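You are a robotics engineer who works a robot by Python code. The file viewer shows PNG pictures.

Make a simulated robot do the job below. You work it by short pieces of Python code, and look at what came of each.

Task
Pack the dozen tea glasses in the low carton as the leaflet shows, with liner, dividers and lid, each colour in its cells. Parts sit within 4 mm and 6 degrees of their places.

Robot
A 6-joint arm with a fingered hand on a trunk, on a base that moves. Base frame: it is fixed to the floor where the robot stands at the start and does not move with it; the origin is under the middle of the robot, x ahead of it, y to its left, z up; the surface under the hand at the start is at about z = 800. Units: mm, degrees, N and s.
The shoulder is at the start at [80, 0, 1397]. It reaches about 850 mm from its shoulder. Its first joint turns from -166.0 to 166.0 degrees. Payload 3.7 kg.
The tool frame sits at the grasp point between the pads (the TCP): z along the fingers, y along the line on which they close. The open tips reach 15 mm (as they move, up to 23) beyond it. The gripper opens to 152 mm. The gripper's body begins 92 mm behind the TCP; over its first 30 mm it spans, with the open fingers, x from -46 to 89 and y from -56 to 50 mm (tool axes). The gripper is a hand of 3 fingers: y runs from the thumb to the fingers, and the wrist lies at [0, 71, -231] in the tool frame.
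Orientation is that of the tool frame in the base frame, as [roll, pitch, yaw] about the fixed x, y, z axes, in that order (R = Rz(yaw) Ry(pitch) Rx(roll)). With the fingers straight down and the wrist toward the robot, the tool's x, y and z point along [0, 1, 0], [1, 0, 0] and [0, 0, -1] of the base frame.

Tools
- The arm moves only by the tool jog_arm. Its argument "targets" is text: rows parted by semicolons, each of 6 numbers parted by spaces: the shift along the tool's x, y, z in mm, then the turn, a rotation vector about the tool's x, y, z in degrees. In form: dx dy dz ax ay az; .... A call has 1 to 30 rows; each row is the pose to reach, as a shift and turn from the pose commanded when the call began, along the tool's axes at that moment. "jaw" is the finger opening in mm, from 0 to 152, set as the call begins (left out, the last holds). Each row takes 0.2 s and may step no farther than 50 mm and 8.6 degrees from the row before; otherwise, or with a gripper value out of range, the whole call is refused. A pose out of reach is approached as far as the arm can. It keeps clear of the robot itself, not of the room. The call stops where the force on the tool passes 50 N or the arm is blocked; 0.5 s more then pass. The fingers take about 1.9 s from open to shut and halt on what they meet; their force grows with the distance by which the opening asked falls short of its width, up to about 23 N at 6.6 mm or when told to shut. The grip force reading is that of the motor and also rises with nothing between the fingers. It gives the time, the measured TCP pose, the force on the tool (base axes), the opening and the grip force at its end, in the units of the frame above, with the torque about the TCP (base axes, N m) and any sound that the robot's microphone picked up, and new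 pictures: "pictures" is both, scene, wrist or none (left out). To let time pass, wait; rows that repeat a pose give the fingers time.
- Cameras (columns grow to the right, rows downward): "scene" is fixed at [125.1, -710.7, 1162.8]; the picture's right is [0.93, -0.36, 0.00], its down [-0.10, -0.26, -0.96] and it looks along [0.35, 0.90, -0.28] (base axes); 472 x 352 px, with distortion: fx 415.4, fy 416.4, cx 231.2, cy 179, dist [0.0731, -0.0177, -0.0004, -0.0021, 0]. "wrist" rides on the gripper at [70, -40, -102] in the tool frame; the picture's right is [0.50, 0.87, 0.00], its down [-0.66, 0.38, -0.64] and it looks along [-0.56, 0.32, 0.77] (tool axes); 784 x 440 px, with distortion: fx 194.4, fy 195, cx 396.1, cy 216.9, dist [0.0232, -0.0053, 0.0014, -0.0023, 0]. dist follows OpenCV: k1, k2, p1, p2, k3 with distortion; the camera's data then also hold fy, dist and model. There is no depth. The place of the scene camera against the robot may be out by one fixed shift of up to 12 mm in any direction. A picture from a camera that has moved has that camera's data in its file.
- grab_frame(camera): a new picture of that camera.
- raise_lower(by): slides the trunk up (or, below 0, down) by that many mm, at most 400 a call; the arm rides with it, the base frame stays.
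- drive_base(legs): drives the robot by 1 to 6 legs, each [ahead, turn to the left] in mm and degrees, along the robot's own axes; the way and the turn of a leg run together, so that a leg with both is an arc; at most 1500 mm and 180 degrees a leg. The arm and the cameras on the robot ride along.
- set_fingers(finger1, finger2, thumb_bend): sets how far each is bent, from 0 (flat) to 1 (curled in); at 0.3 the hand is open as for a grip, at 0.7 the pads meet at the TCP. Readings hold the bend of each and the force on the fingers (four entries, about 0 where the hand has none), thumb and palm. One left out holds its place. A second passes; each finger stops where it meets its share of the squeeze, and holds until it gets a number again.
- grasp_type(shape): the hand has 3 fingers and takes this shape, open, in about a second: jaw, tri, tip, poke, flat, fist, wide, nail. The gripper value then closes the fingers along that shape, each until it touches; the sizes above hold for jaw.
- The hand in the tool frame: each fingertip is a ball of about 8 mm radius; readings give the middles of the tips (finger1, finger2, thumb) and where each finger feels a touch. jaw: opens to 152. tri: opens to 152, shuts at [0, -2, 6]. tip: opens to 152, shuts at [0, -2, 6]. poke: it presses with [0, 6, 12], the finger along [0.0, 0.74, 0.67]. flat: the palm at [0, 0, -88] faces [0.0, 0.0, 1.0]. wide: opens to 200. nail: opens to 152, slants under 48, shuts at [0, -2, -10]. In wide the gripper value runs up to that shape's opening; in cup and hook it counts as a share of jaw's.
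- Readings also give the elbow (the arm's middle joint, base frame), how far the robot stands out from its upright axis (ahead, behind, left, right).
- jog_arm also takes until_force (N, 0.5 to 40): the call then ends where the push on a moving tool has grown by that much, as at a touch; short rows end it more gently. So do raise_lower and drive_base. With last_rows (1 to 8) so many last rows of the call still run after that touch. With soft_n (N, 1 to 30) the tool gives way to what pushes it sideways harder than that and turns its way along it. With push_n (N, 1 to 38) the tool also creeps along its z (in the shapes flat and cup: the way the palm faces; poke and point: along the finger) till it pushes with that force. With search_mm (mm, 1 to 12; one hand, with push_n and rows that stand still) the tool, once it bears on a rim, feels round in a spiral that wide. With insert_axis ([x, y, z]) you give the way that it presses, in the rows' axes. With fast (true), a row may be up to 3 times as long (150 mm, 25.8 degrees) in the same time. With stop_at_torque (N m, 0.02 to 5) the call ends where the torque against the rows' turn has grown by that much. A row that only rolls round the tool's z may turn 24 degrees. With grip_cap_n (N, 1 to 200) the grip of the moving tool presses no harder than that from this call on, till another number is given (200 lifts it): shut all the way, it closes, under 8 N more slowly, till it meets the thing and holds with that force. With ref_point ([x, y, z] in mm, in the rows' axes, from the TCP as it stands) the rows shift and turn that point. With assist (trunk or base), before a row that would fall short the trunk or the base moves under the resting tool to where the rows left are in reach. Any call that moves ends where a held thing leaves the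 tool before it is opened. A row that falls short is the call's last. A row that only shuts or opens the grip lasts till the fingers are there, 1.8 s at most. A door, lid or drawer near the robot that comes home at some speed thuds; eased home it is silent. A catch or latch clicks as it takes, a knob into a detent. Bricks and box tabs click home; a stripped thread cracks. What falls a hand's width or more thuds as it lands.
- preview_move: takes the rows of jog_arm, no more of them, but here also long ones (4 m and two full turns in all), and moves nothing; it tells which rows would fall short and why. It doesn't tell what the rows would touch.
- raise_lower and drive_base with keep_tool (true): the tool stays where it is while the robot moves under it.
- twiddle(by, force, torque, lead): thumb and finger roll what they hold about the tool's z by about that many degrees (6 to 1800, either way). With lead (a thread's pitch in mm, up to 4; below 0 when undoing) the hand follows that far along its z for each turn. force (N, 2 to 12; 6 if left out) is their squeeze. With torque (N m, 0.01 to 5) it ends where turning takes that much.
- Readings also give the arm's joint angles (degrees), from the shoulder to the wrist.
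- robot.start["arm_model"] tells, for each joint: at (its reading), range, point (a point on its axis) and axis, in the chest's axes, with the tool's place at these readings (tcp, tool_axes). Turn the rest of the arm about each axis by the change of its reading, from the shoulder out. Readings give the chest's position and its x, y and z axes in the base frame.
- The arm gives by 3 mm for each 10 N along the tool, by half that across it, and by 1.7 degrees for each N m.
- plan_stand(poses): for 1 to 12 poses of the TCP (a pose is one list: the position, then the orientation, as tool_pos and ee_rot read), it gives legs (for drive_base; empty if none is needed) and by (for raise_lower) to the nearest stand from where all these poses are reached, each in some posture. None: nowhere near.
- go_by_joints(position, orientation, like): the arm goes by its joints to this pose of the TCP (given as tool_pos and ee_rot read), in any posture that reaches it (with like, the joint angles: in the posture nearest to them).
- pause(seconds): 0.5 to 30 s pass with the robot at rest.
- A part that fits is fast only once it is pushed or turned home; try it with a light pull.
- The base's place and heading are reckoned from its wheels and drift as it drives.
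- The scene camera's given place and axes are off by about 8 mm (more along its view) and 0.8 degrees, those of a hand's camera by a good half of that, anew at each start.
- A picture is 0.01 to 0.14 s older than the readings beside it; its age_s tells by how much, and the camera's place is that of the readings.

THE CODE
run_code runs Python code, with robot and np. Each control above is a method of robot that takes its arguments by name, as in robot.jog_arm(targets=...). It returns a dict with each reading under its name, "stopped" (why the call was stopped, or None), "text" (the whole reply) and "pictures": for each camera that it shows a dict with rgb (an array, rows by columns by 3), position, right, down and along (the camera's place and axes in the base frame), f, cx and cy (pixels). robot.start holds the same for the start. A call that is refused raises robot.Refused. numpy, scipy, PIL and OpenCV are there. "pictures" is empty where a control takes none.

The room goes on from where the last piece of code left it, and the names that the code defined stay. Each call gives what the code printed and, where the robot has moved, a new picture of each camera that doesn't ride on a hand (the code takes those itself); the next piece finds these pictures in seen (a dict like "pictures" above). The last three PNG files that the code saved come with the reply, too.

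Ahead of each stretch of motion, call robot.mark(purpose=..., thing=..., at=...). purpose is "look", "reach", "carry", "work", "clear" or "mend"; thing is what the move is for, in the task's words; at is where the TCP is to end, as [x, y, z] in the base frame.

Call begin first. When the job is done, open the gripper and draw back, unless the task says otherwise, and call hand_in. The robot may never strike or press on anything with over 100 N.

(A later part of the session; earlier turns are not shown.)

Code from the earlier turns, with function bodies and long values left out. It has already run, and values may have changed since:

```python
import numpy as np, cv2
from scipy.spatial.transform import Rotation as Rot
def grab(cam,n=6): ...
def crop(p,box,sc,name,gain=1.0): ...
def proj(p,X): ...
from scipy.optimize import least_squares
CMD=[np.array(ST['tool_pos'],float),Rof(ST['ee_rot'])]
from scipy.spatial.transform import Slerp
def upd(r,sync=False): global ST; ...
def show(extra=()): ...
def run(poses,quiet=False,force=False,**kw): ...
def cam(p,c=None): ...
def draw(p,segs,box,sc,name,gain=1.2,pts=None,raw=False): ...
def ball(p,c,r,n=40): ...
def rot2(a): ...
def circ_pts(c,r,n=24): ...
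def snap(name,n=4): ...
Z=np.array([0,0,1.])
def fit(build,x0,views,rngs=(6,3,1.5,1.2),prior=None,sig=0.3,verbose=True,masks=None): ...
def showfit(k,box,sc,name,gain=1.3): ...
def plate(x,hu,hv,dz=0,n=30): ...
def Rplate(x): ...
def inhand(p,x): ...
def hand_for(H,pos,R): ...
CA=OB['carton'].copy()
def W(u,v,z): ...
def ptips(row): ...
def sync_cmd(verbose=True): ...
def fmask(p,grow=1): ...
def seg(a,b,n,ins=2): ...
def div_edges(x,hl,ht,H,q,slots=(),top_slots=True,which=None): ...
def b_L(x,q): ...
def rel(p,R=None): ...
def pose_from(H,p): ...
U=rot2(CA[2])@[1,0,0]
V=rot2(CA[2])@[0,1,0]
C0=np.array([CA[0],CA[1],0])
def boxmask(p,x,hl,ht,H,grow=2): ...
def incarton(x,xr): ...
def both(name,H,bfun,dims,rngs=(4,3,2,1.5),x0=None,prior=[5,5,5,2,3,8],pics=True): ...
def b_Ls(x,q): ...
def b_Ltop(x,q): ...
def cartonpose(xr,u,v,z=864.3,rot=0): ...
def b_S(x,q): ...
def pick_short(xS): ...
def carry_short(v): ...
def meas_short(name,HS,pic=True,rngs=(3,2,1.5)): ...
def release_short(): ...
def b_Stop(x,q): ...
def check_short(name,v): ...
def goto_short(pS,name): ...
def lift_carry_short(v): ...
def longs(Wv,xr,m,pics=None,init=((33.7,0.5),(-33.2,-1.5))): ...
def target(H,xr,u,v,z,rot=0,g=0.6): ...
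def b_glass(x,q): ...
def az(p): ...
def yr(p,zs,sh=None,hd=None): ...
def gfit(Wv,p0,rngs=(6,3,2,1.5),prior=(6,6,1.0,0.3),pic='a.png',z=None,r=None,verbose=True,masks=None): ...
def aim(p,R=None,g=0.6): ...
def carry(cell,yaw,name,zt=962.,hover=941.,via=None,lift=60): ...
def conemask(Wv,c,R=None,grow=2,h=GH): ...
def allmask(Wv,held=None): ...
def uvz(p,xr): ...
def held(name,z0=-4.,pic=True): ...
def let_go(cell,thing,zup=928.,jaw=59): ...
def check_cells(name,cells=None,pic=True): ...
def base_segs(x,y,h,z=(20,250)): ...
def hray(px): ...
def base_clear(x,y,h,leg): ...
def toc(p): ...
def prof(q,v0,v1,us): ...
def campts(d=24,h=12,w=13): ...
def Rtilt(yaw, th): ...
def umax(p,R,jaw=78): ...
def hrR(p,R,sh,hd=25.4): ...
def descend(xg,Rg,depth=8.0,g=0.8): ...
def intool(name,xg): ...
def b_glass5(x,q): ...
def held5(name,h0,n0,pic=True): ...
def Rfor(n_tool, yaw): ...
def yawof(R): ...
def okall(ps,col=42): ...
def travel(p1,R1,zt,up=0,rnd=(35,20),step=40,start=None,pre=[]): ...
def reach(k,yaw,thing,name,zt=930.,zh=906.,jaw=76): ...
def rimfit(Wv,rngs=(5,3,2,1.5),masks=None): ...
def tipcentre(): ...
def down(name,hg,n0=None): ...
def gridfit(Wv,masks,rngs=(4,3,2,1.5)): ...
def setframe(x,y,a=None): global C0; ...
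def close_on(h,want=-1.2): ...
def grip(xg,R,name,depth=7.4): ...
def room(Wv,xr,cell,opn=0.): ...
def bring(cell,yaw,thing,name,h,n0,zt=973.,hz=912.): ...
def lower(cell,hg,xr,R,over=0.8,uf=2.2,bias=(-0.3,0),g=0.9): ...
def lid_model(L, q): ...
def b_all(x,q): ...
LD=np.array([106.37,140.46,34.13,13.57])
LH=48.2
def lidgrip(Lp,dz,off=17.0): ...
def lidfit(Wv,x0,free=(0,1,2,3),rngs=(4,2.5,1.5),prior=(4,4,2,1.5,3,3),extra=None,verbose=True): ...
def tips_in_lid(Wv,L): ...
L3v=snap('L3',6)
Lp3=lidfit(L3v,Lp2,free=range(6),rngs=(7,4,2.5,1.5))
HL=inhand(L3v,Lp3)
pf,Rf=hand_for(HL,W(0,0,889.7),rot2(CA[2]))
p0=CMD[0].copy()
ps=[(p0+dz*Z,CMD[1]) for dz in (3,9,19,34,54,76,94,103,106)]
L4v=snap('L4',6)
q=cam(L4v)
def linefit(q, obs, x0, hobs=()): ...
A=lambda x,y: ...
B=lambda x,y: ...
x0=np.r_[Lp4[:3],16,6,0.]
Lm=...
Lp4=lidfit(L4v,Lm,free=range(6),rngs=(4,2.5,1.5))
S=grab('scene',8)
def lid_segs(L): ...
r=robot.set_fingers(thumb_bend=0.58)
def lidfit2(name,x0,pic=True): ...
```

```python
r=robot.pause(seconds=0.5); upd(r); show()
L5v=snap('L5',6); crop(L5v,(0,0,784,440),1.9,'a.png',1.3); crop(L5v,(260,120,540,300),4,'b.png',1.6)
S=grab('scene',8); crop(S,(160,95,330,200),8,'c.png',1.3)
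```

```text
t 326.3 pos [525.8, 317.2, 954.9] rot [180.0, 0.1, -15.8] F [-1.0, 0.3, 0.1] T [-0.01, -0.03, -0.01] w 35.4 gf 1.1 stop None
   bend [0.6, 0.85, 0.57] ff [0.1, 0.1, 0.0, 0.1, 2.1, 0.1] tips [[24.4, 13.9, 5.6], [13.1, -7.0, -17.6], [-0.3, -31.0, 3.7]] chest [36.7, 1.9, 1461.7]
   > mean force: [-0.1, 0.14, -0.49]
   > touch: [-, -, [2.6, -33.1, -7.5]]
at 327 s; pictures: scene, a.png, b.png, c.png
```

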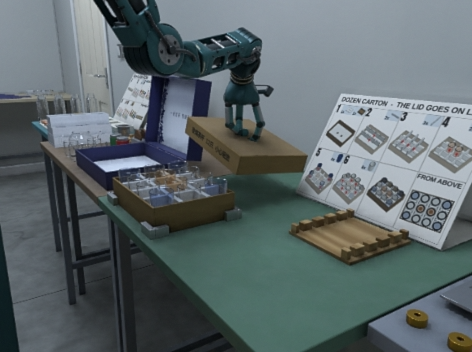

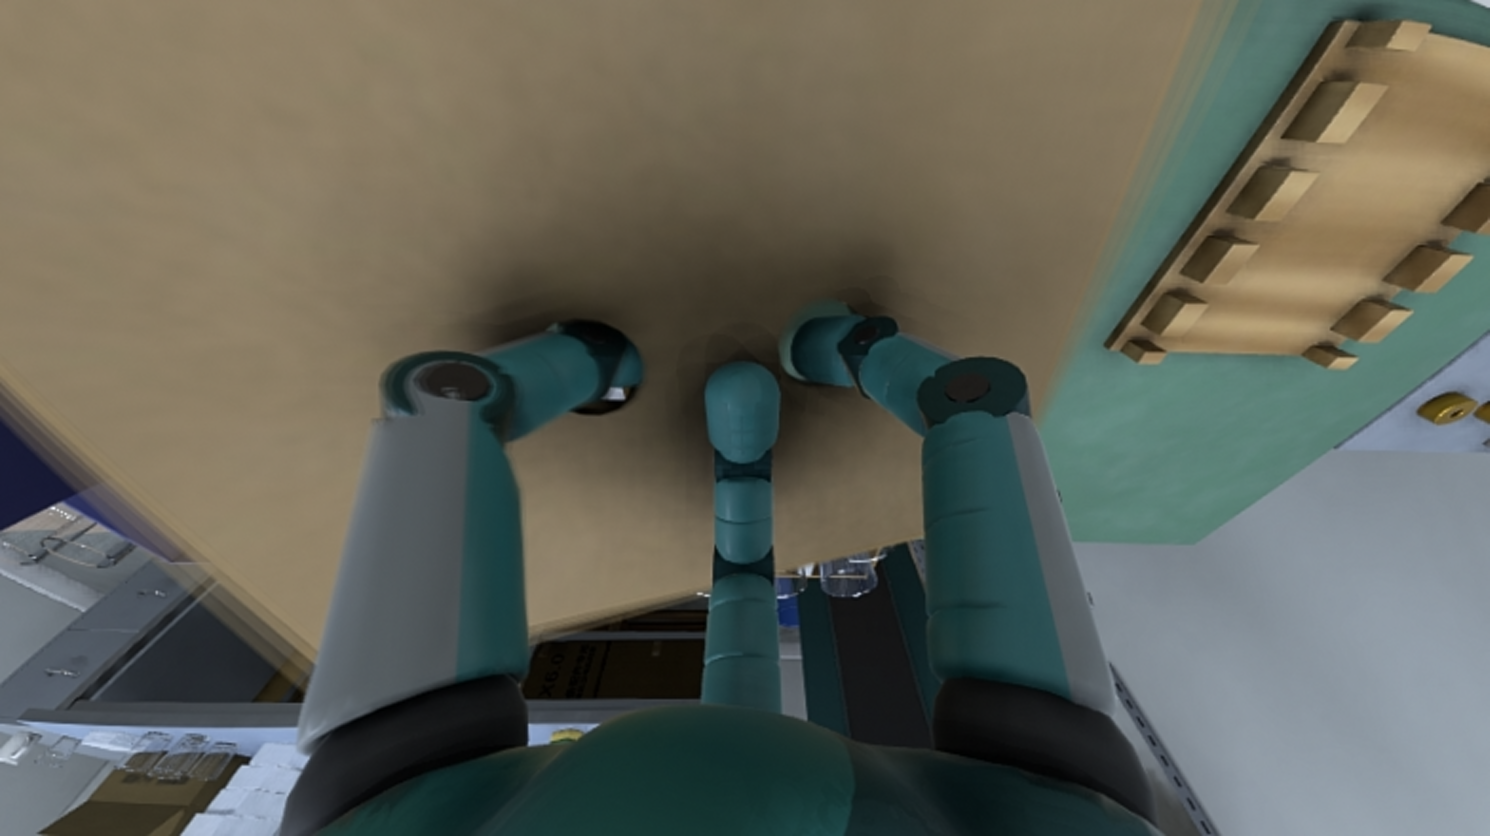

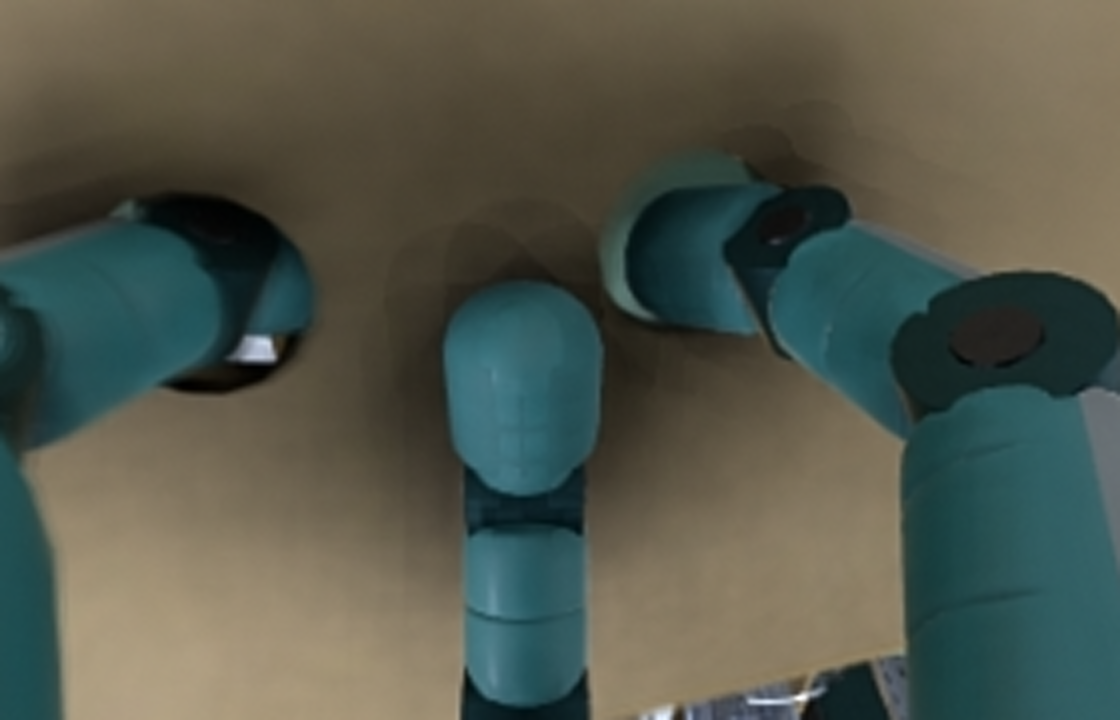

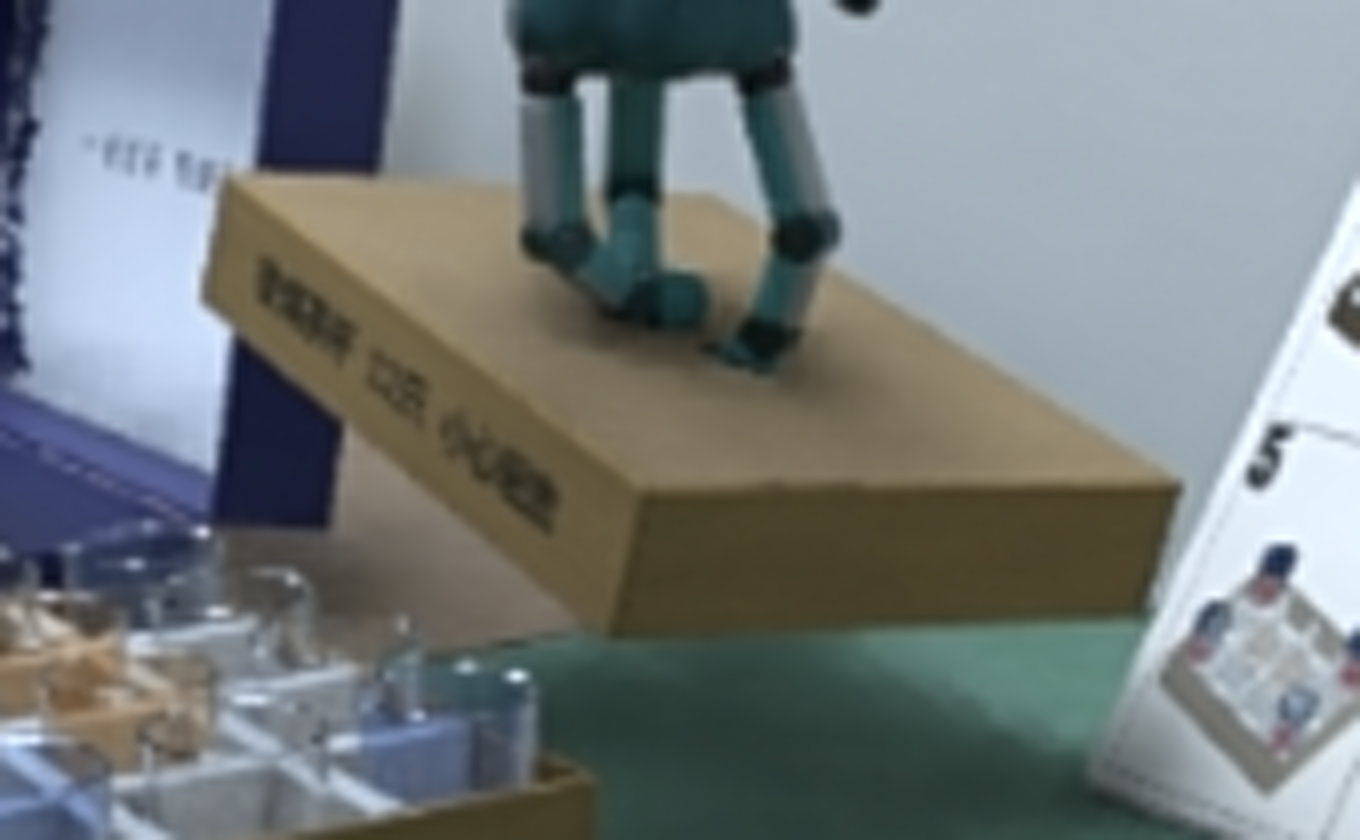

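```python
a=robot.grab_frame(camera='wrist'); b=robot.grab_frame(camera='wrist'); print(a['text'],b['text'],{k:v for k,v in b.items() if k not in('pictures','text')})
pa,pb=a['pictures']['wrist'],b['pictures']['wrist']
print(np.abs(cv2.GaussianBlur(pa['rgb'].astype(np.float32)-pb['rgb'],(0,0),1.5)).max())
crop(pb,(0,0,784,440),1.9,'a.png',1.3); crop(pb,(260,120,540,300),4,'b.png',1.6)
```

```text
taken taken {'stopped': None, 'taken': ''}
12.461155
at 327 s; pictures: a.png, b.png
```

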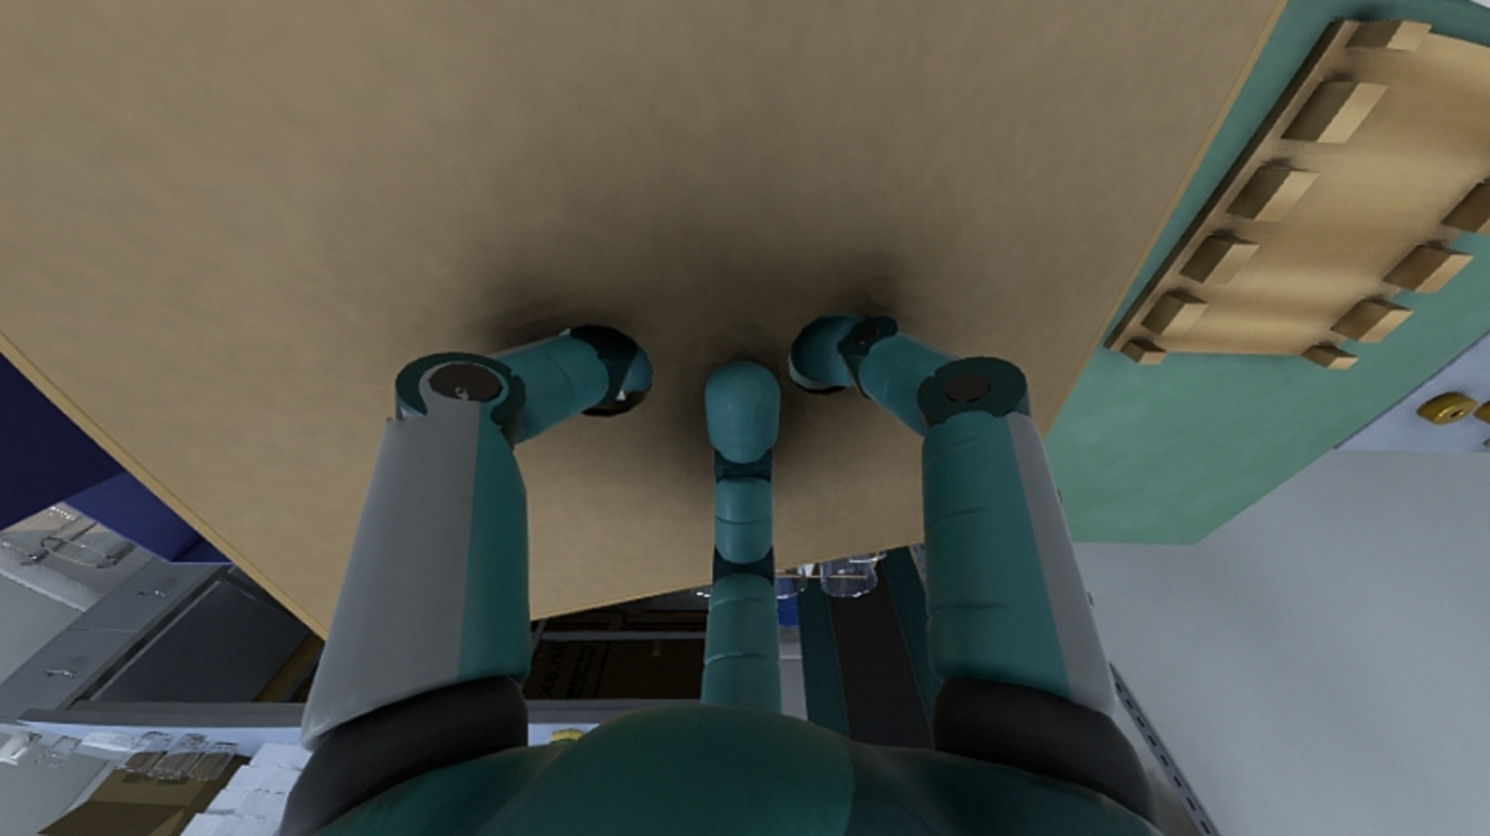

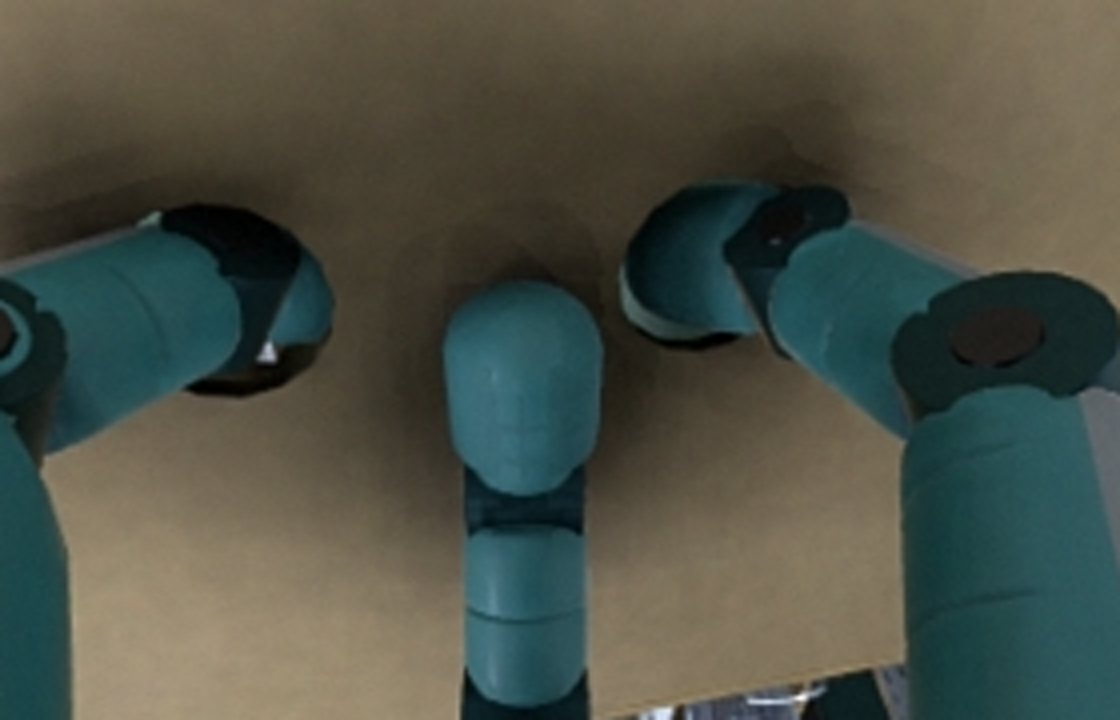

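```python
L6v=snap('L6',6); q=cam(L6v)
Lm=linefit(q,[(2,A(0,353)),(2,A(160,500)),(2,A(325,640)),(0,A(1288,0)),(0,A(1160,233)),(0,A(1045,438)),(3,A(532,621)),(3,A(700,586)),(3,A(920,543))],np.r_[Lp4[:3],13,12,5.],[(1,B(334,305)),(1,B(240,397)),(1,B(300,372)),(-1,B(619,290)),(-1,B(690,350)),(-1,B(665,205))]); print(Lm)
Lp6=lidfit(L6v,Lm,free=range(6),rngs=(4,2.5,1.5)); print(*tips_in_lid(L6v,Lp6)); showfit(0,(0,0,784,440),1.9,'a.png')
R6=Rplate(Lp6); print('thumb touch in lid',R6.T@(L6v['tp']+L6v['tR']@[2.6,-33.1,-7.5]-Lp6[:3]))
X,_,_=plate(Lp6,LD[0],LD[1],dz=-LH); print('lowest',X[:,2].min(),'u range',((X-C0)@U).min(),((X-C0)@U).max())
draw(L6v,[ball(L6v,L6v['tp']+L6v['tR']@t,8,24) for t in L6v['tips']],(260,120,540,300),4,'b.png',1.6)
```

```text
[542.45 326.9  962.67  12.11  12.43   6.79]
fit [542.79 327.13 962.46  11.99  12.41   6.86] sd [0.18 0.24 0.05 0.06 0.07 0.04] n 85 rms 0.5
[[ -2.4 -32.   -6.8]
 [ -5.   -3.9  10.6]
 [ -2.9  18.4 -16. ]] [-17.7  -7.9  -8.2]
thumb touch in lid [-0.64 21.35 -4.87]
lowest 873.7399539077337 u range 112.45040641073464 328.3493581894211
at 327 s; pictures: a.png, b.png
```

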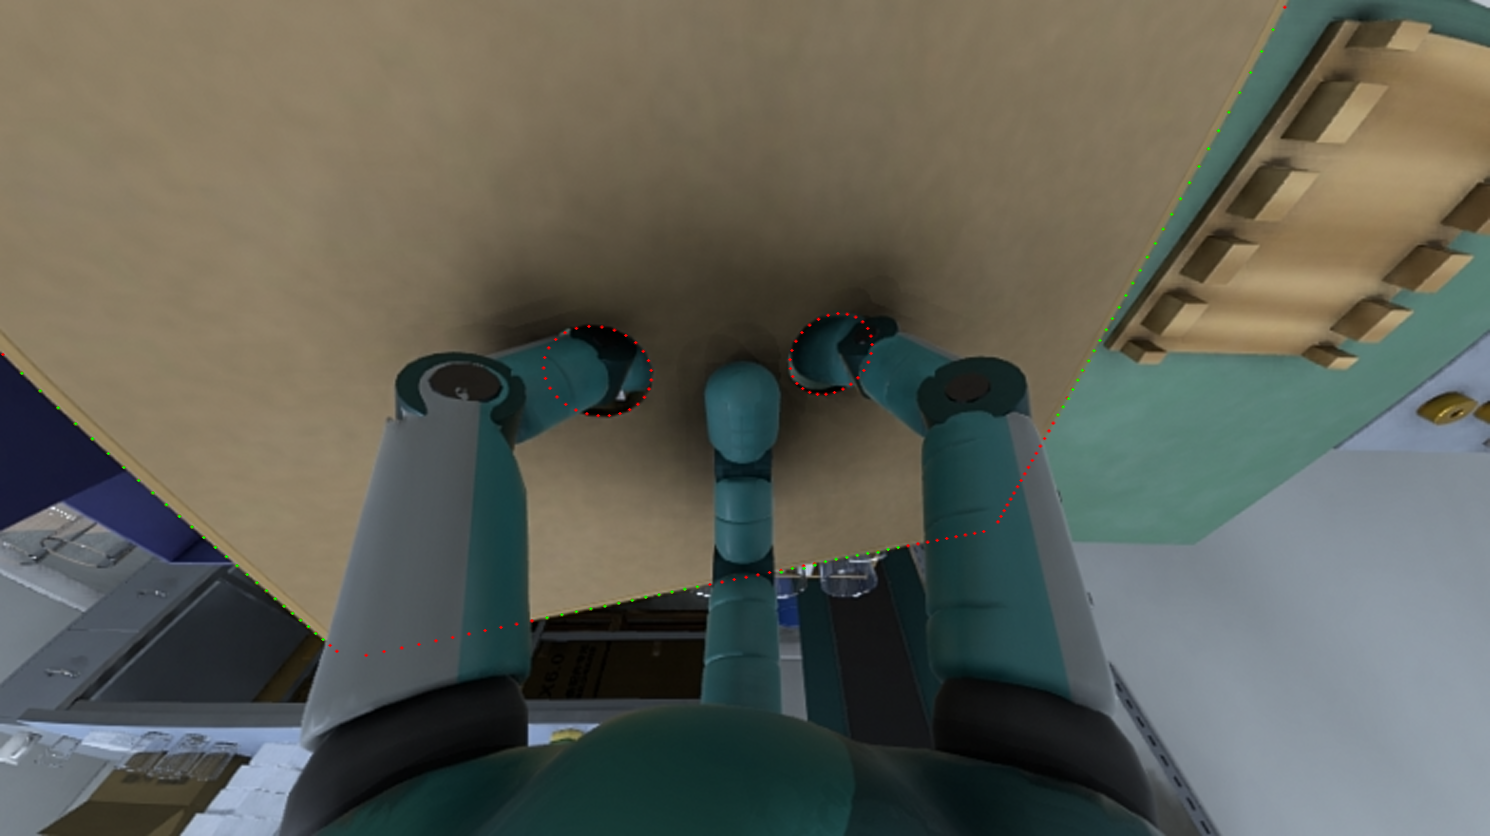

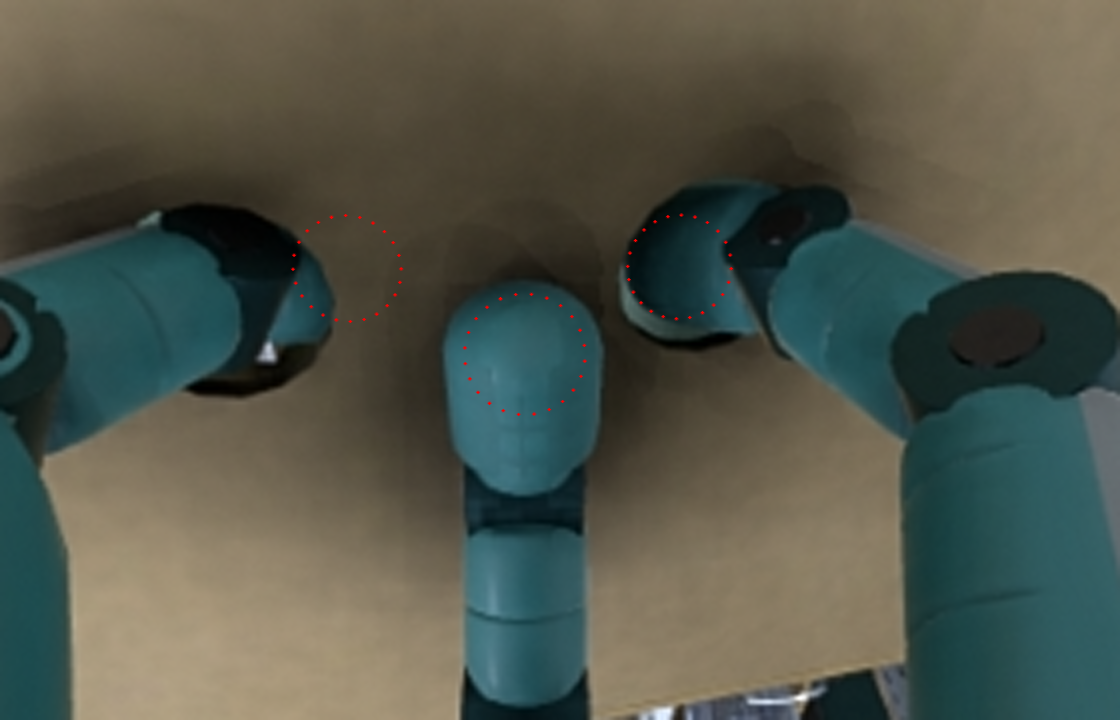

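```python
HL=inhand(L6v,Lp6)
def lidpath(H,La,Lb,fr,off=None):
    sl=Slerp([0,1],Rot.from_matrix(np.array([Rplate(La),Rplate(Lb)]))); out=[]
    pa,Ra=hand_for(H,La[:3],Rplate(La)); dp=CMD[0]-pa; dR=Ra.T@CMD[1]
    for t in fr:
        p,R=hand_for(H,La[:3]+(Lb[:3]-La[:3])*t,sl(t).as_matrix()); out.append((p+dp,R@dR))
    return out
Lb=np.r_[Lp6[:2]-3*V[:2],960.,12.29,0,0]
ps=lidpath(HL,Lp6,Lb,(0.06,0.2,0.4,0.6,0.8,0.94,1.0)); print(okall(ps))
for z in (958,905,889): print(z,okall([hand_for(HL,W(0,0,z),rot2(12.29))]))
robot.mark(purpose='carry',thing='lid',at=list(map(float,hand_for(HL,W(0,0,889.7),rot2(12.29))[0])))
run(ps)
def lidnow(name,H,pic=True,rngs=(6,4,2.5,1.5)):
    Wv=snap(name,6); x=lidfit(Wv,pose_from(H,Wv),free=range(6),rngs=rngs,prior=(5,5,5,3,5,5)); print(*tips_in_lid(Wv,x)); print('in carton',incarton(x,[C0[0],C0[1],CA[2],864.]))
    if pic: showfit(0,(0,0,784,440),1.9,'a.png')
    return Wv,x
L7v,Lp7=lidnow('L7',HL)
```

```text
(True, {'reach': 78.9, 'q6': 42.8, 'q7': 37.0, 'col': 295.2, 'q4': 71.0, 'rho': 441.1})
958 (True, {'reach': 236.4, 'q6': 37.2, 'q7': 16.2, 'col': 109.7, 'q4': 27.5, 'rho': 244.4})
905 (True, {'reach': 195.1, 'q6': 48.9, 'q7': 16.6, 'col': 102.9, 'q4': 37.9, 'rho': 244.4})
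889 (True, {'reach': 182.1, 'q6': 52.4, 'q7': 16.8, 'col': 102.8, 'q4': 41.4, 'rho': 244.4})
t 328.6 pos [528.1, 313.4, 950.9] rot [172.0, -11.9, -14.7] F [-0.7, 0.2, 0.8] T [0.0, -0.01, 0.0] w 36.8 gf 2.4 stop None
   bend [0.6, 0.86, 0.41] ff [0.7, 0.2, 0.1, 0.1, 4.0, 0.1] tips [[23.0, 13.3, 6.8], [13.9, -8.1, -18.4], [0.1, -31.8, 1.7]] chest [36.5, 1.8, 1461.7]
   > touch: [[32.7, 24.5, 2.9], [-8.8, 1.8, -10.9], [2.0, -36.1, -9.3]]
   > joints allow a turn about the tool's z of: [30.0, -90.0]
fit [539.89 320.84 960.61   8.57   3.05  -0.81] sd [0.7  0.42 0.11 0.24 0.12 0.25] n 45 rms 0.84
[[  3.1 -28.3  -8.3]
 [  0.8   0.7   9.8]
 [  0.6  21.7 -16.9]] [-12.9  -6.1  -9.2]
in carton [221.9    2.47 960.61  -3.72   3.05  -0.81]
at 329 s; pictures: scene, a.png
```

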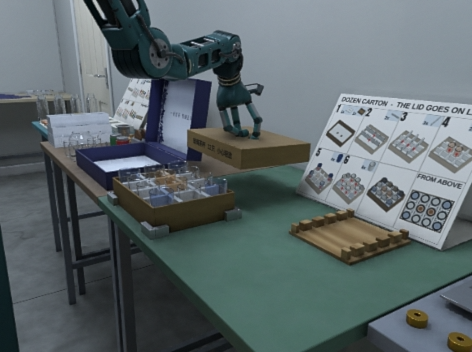

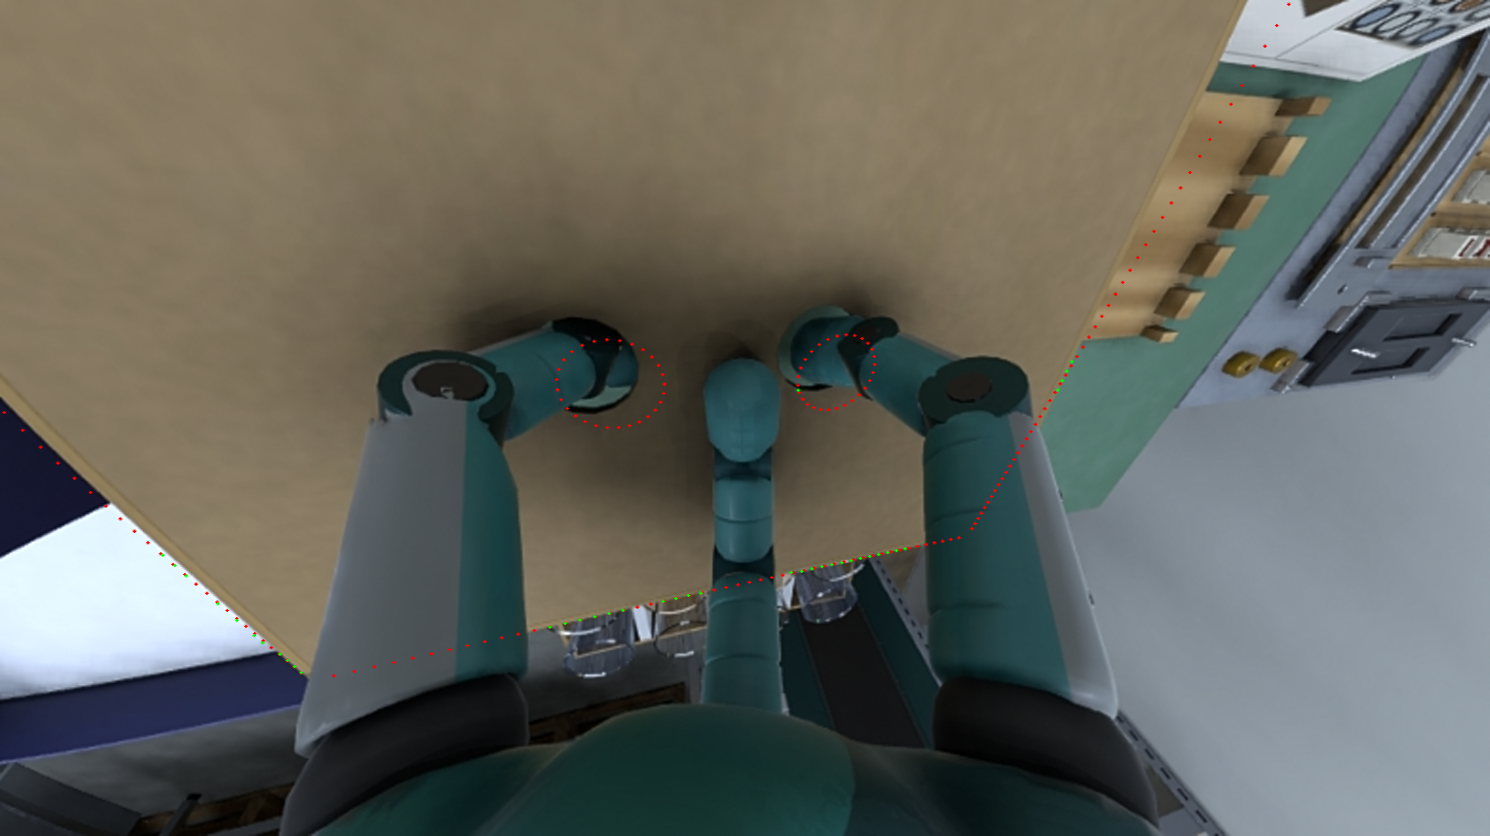

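```python
L7v=snap('L7',6); q=cam(L7v)
Lm=linefit(q,[(2,A(0,398)),(2,A(108,503)),(2,A(300,672)),(0,A(1245,0)),(0,A(1205,92)),(0,A(1037,432)),(3,A(528,631)),(3,A(700,591)),(3,A(920,545))],np.r_[543,325,960,12,1,1.],[(1,A(638,368)),(1,A(590,413)),(1,A(580,318)),(-1,A(779,355)),(-1,A(810,391)),(-1,A(830,306))]); print(Lm)
Lp7=lidfit(L7v,Lm,free=range(6),rngs=(4,2.5,1.5)); print(*tips_in_lid(L7v,Lp7)); showfit(0,(0,0,784,440),1.9,'a.png')
R7=Rplate(Lp7); print([np.round(R7.T@(L7v['tp']+L7v['tR']@np.array(t)-Lp7[:3]),1) for t in ([32.7,24.5,2.9],[-8.8,1.8,-10.9],[2.0,-36.1,-9.3])])
crop(L7v,(260,120,540,300),4,'b.png',1.7)
S=grab('scene',8); draw(S,lid_segs(Lp7),(160,85,330,190),8,'c.png',1.3)
```

```text
[544.81 328.43 959.01  11.8    1.23   2.29]
fit [543.75 329.52 958.84  12.4    0.82   1.96] sd [0.16 0.11 0.04 0.06 0.03 0.05] n 69 rms 1.11
[[ -4.  -35.8  -7.6]
 [ -5.4  -7.4  11.6]
 [ -2.8  14.6 -14.2]] [-18.5 -12.5  -8.4]
[array([ -1.6, -48.9,  -0. ]), array([-28.6,  -7.6,   0.2]), array([-0.8, 20. , -3.7])]
at 329 s; pictures: a.png, b.png, c.png
```

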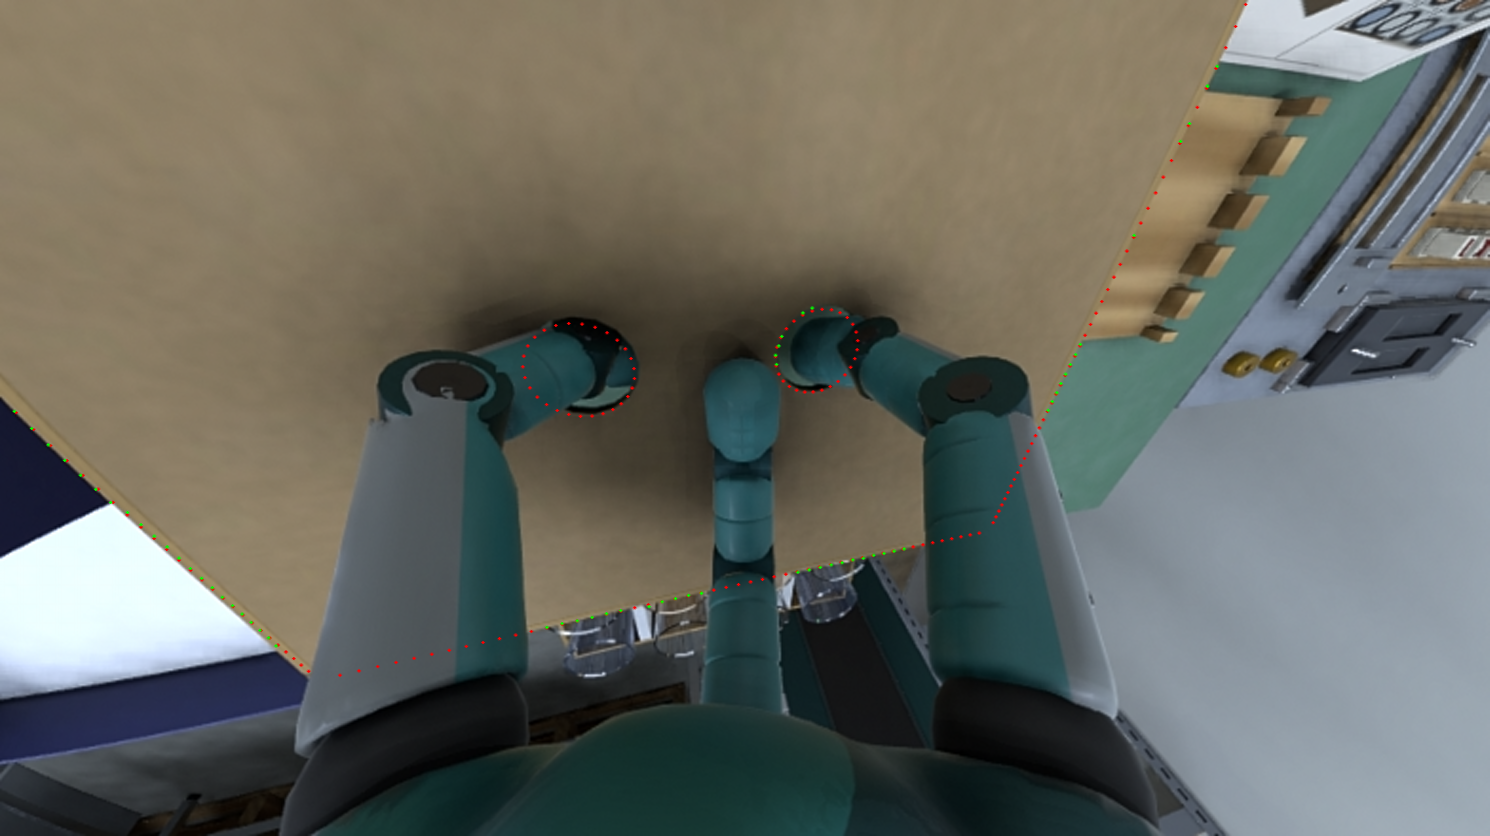

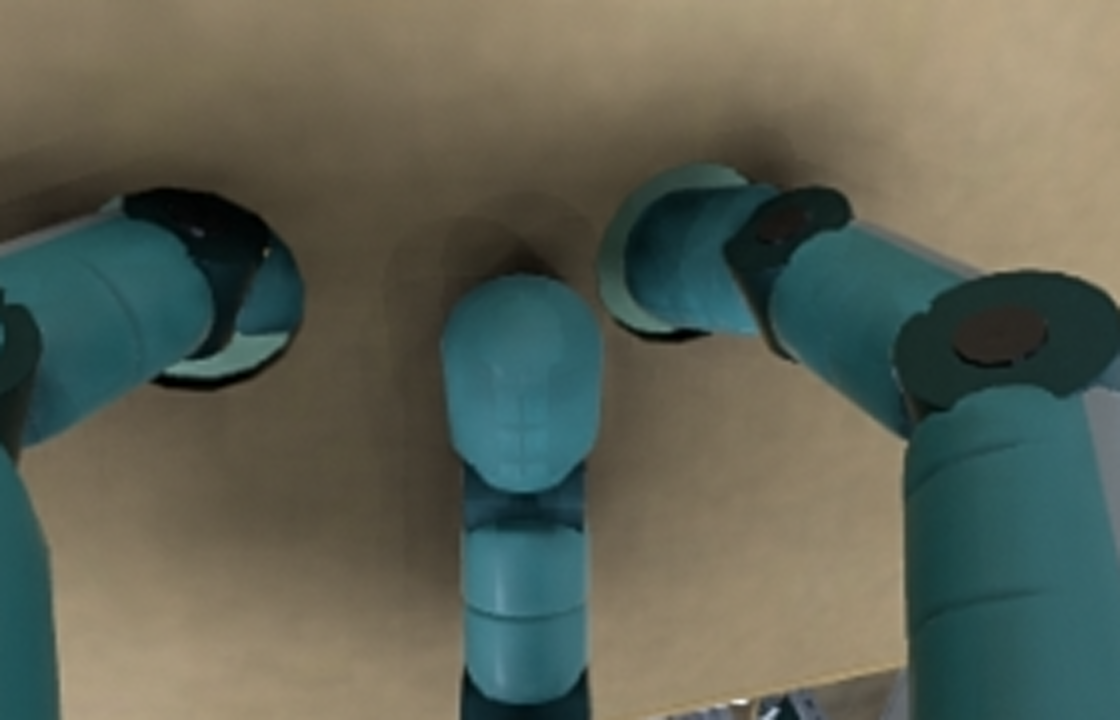

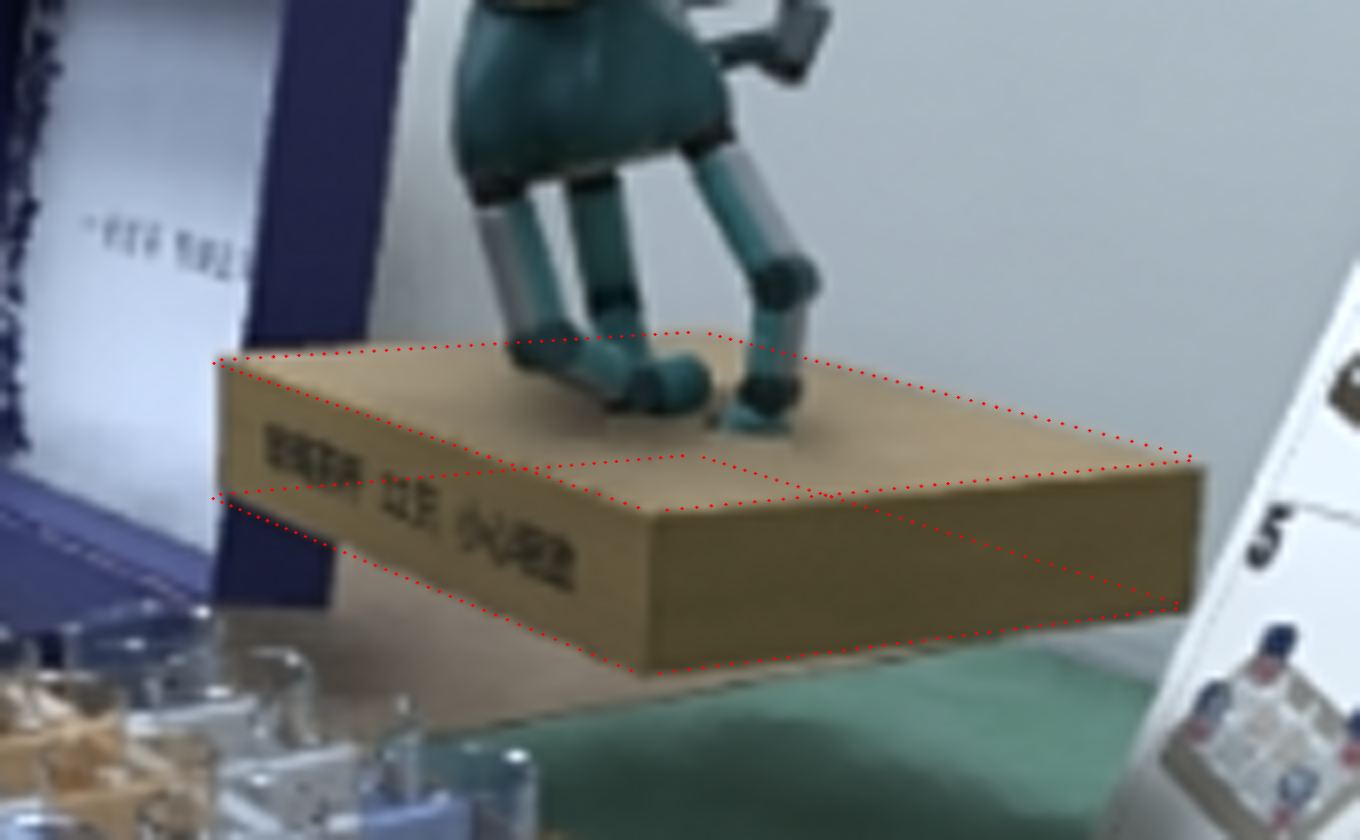

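```python
p0=CMD[0].copy(); R0c=CMD[1]; dzt=Lp7[2]-849.2
robot.mark(purpose='mend',thing='lid',at=list(map(float,p0-dzt*Z)))
run([(p0-dz*Z,R0c) for dz in (4,14,30,48,66,80,88)])
Wv=snap('L8',1); S=grab('scene',1); crop(S,(160,110,330,215),8,'c.png',1.3); crop(Wv,(0,0,784,440),1.9,'a.png',1.3)
```

```text
t 330.3 pos [527.9, 313.4, 863.6] rot [172.0, -11.8, -14.8] F [0.7, -0.8, -0.6] T [0.01, 0.04, 0.01] w 36.6 gf 2.8 stop None
   bend [0.6, 0.86, 0.41] ff [0.8, 0.3, 0.0, 0.0, 4.2, 0.0] tips [[23.0, 13.3, 6.8], [13.9, -8.1, -18.4], [0.1, -31.8, 1.7]] chest [36.8, 1.9, 1461.7]
   > touch: [[31.3, 24.1, 2.9], [-7.7, 0.8, -11.3], [1.9, -36.1, -9.1]]
   > joints allow a turn about the tool's z of: [20.0, -40.0]
at 330 s; pictures: scene, c.png, a.png
```

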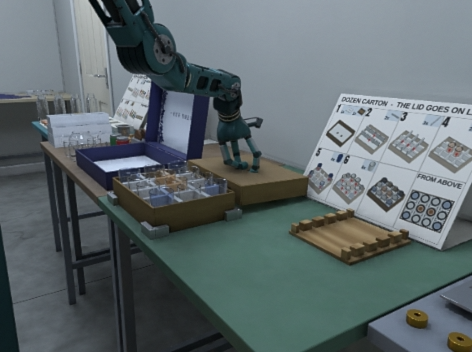

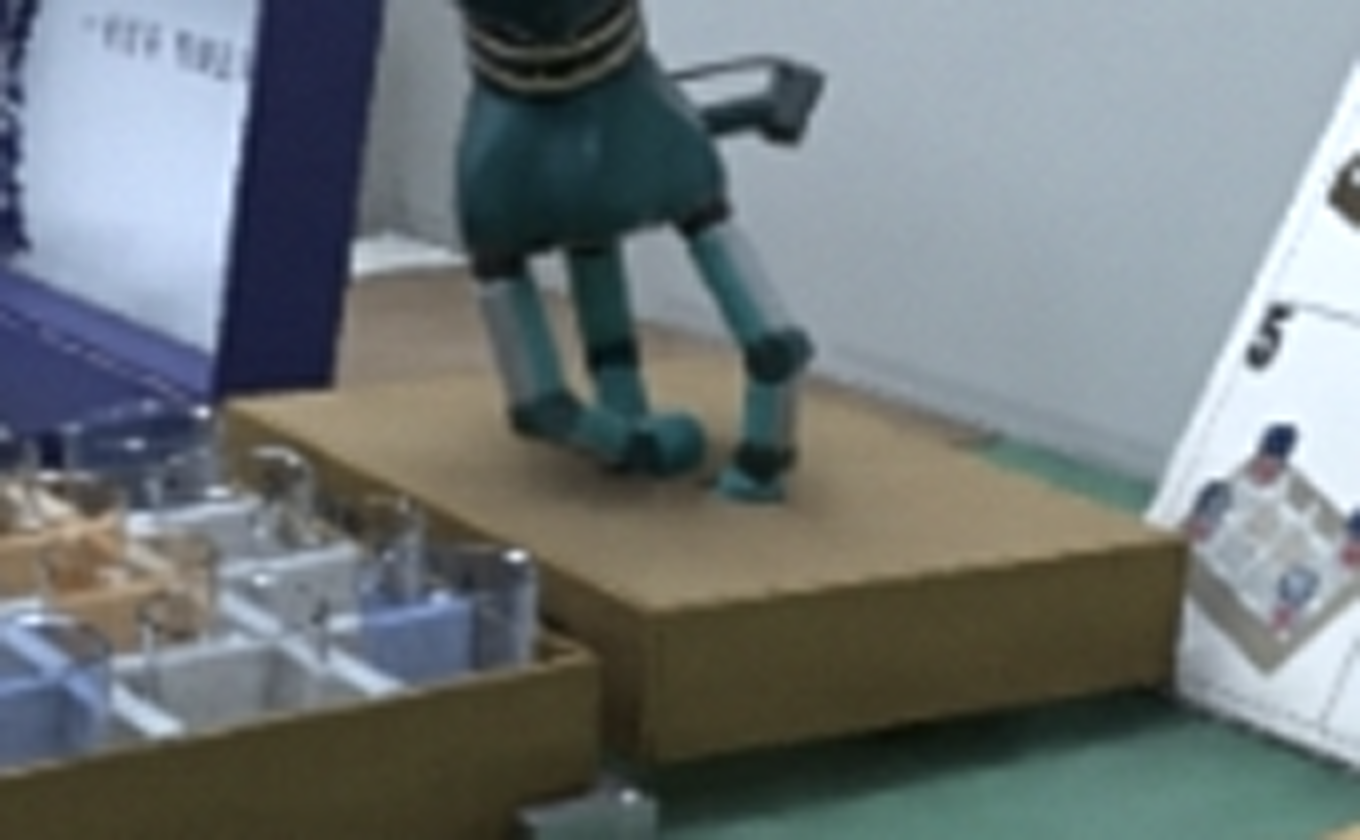

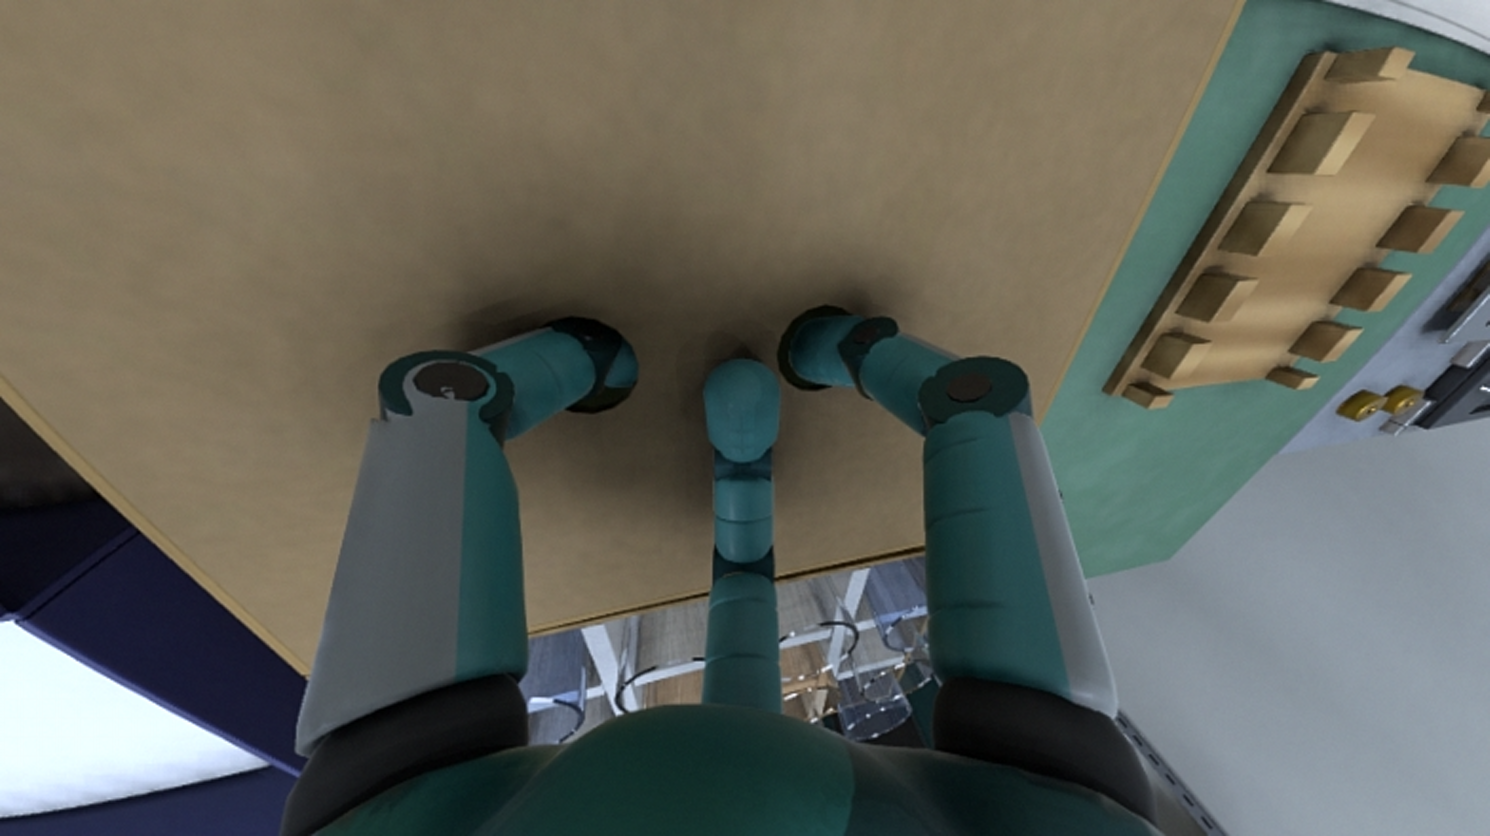

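```python
import inspect
Wv=snap('L8',6)
L8v=Wv
crop(Wv,(0,0,784,440),1.9,'a.png',1.3)
S=grab('scene',6); crop(S,(0,0,472,352),3,'b.png',1.1)
```

```text
at 330 s; pictures: a.png, b.png
```

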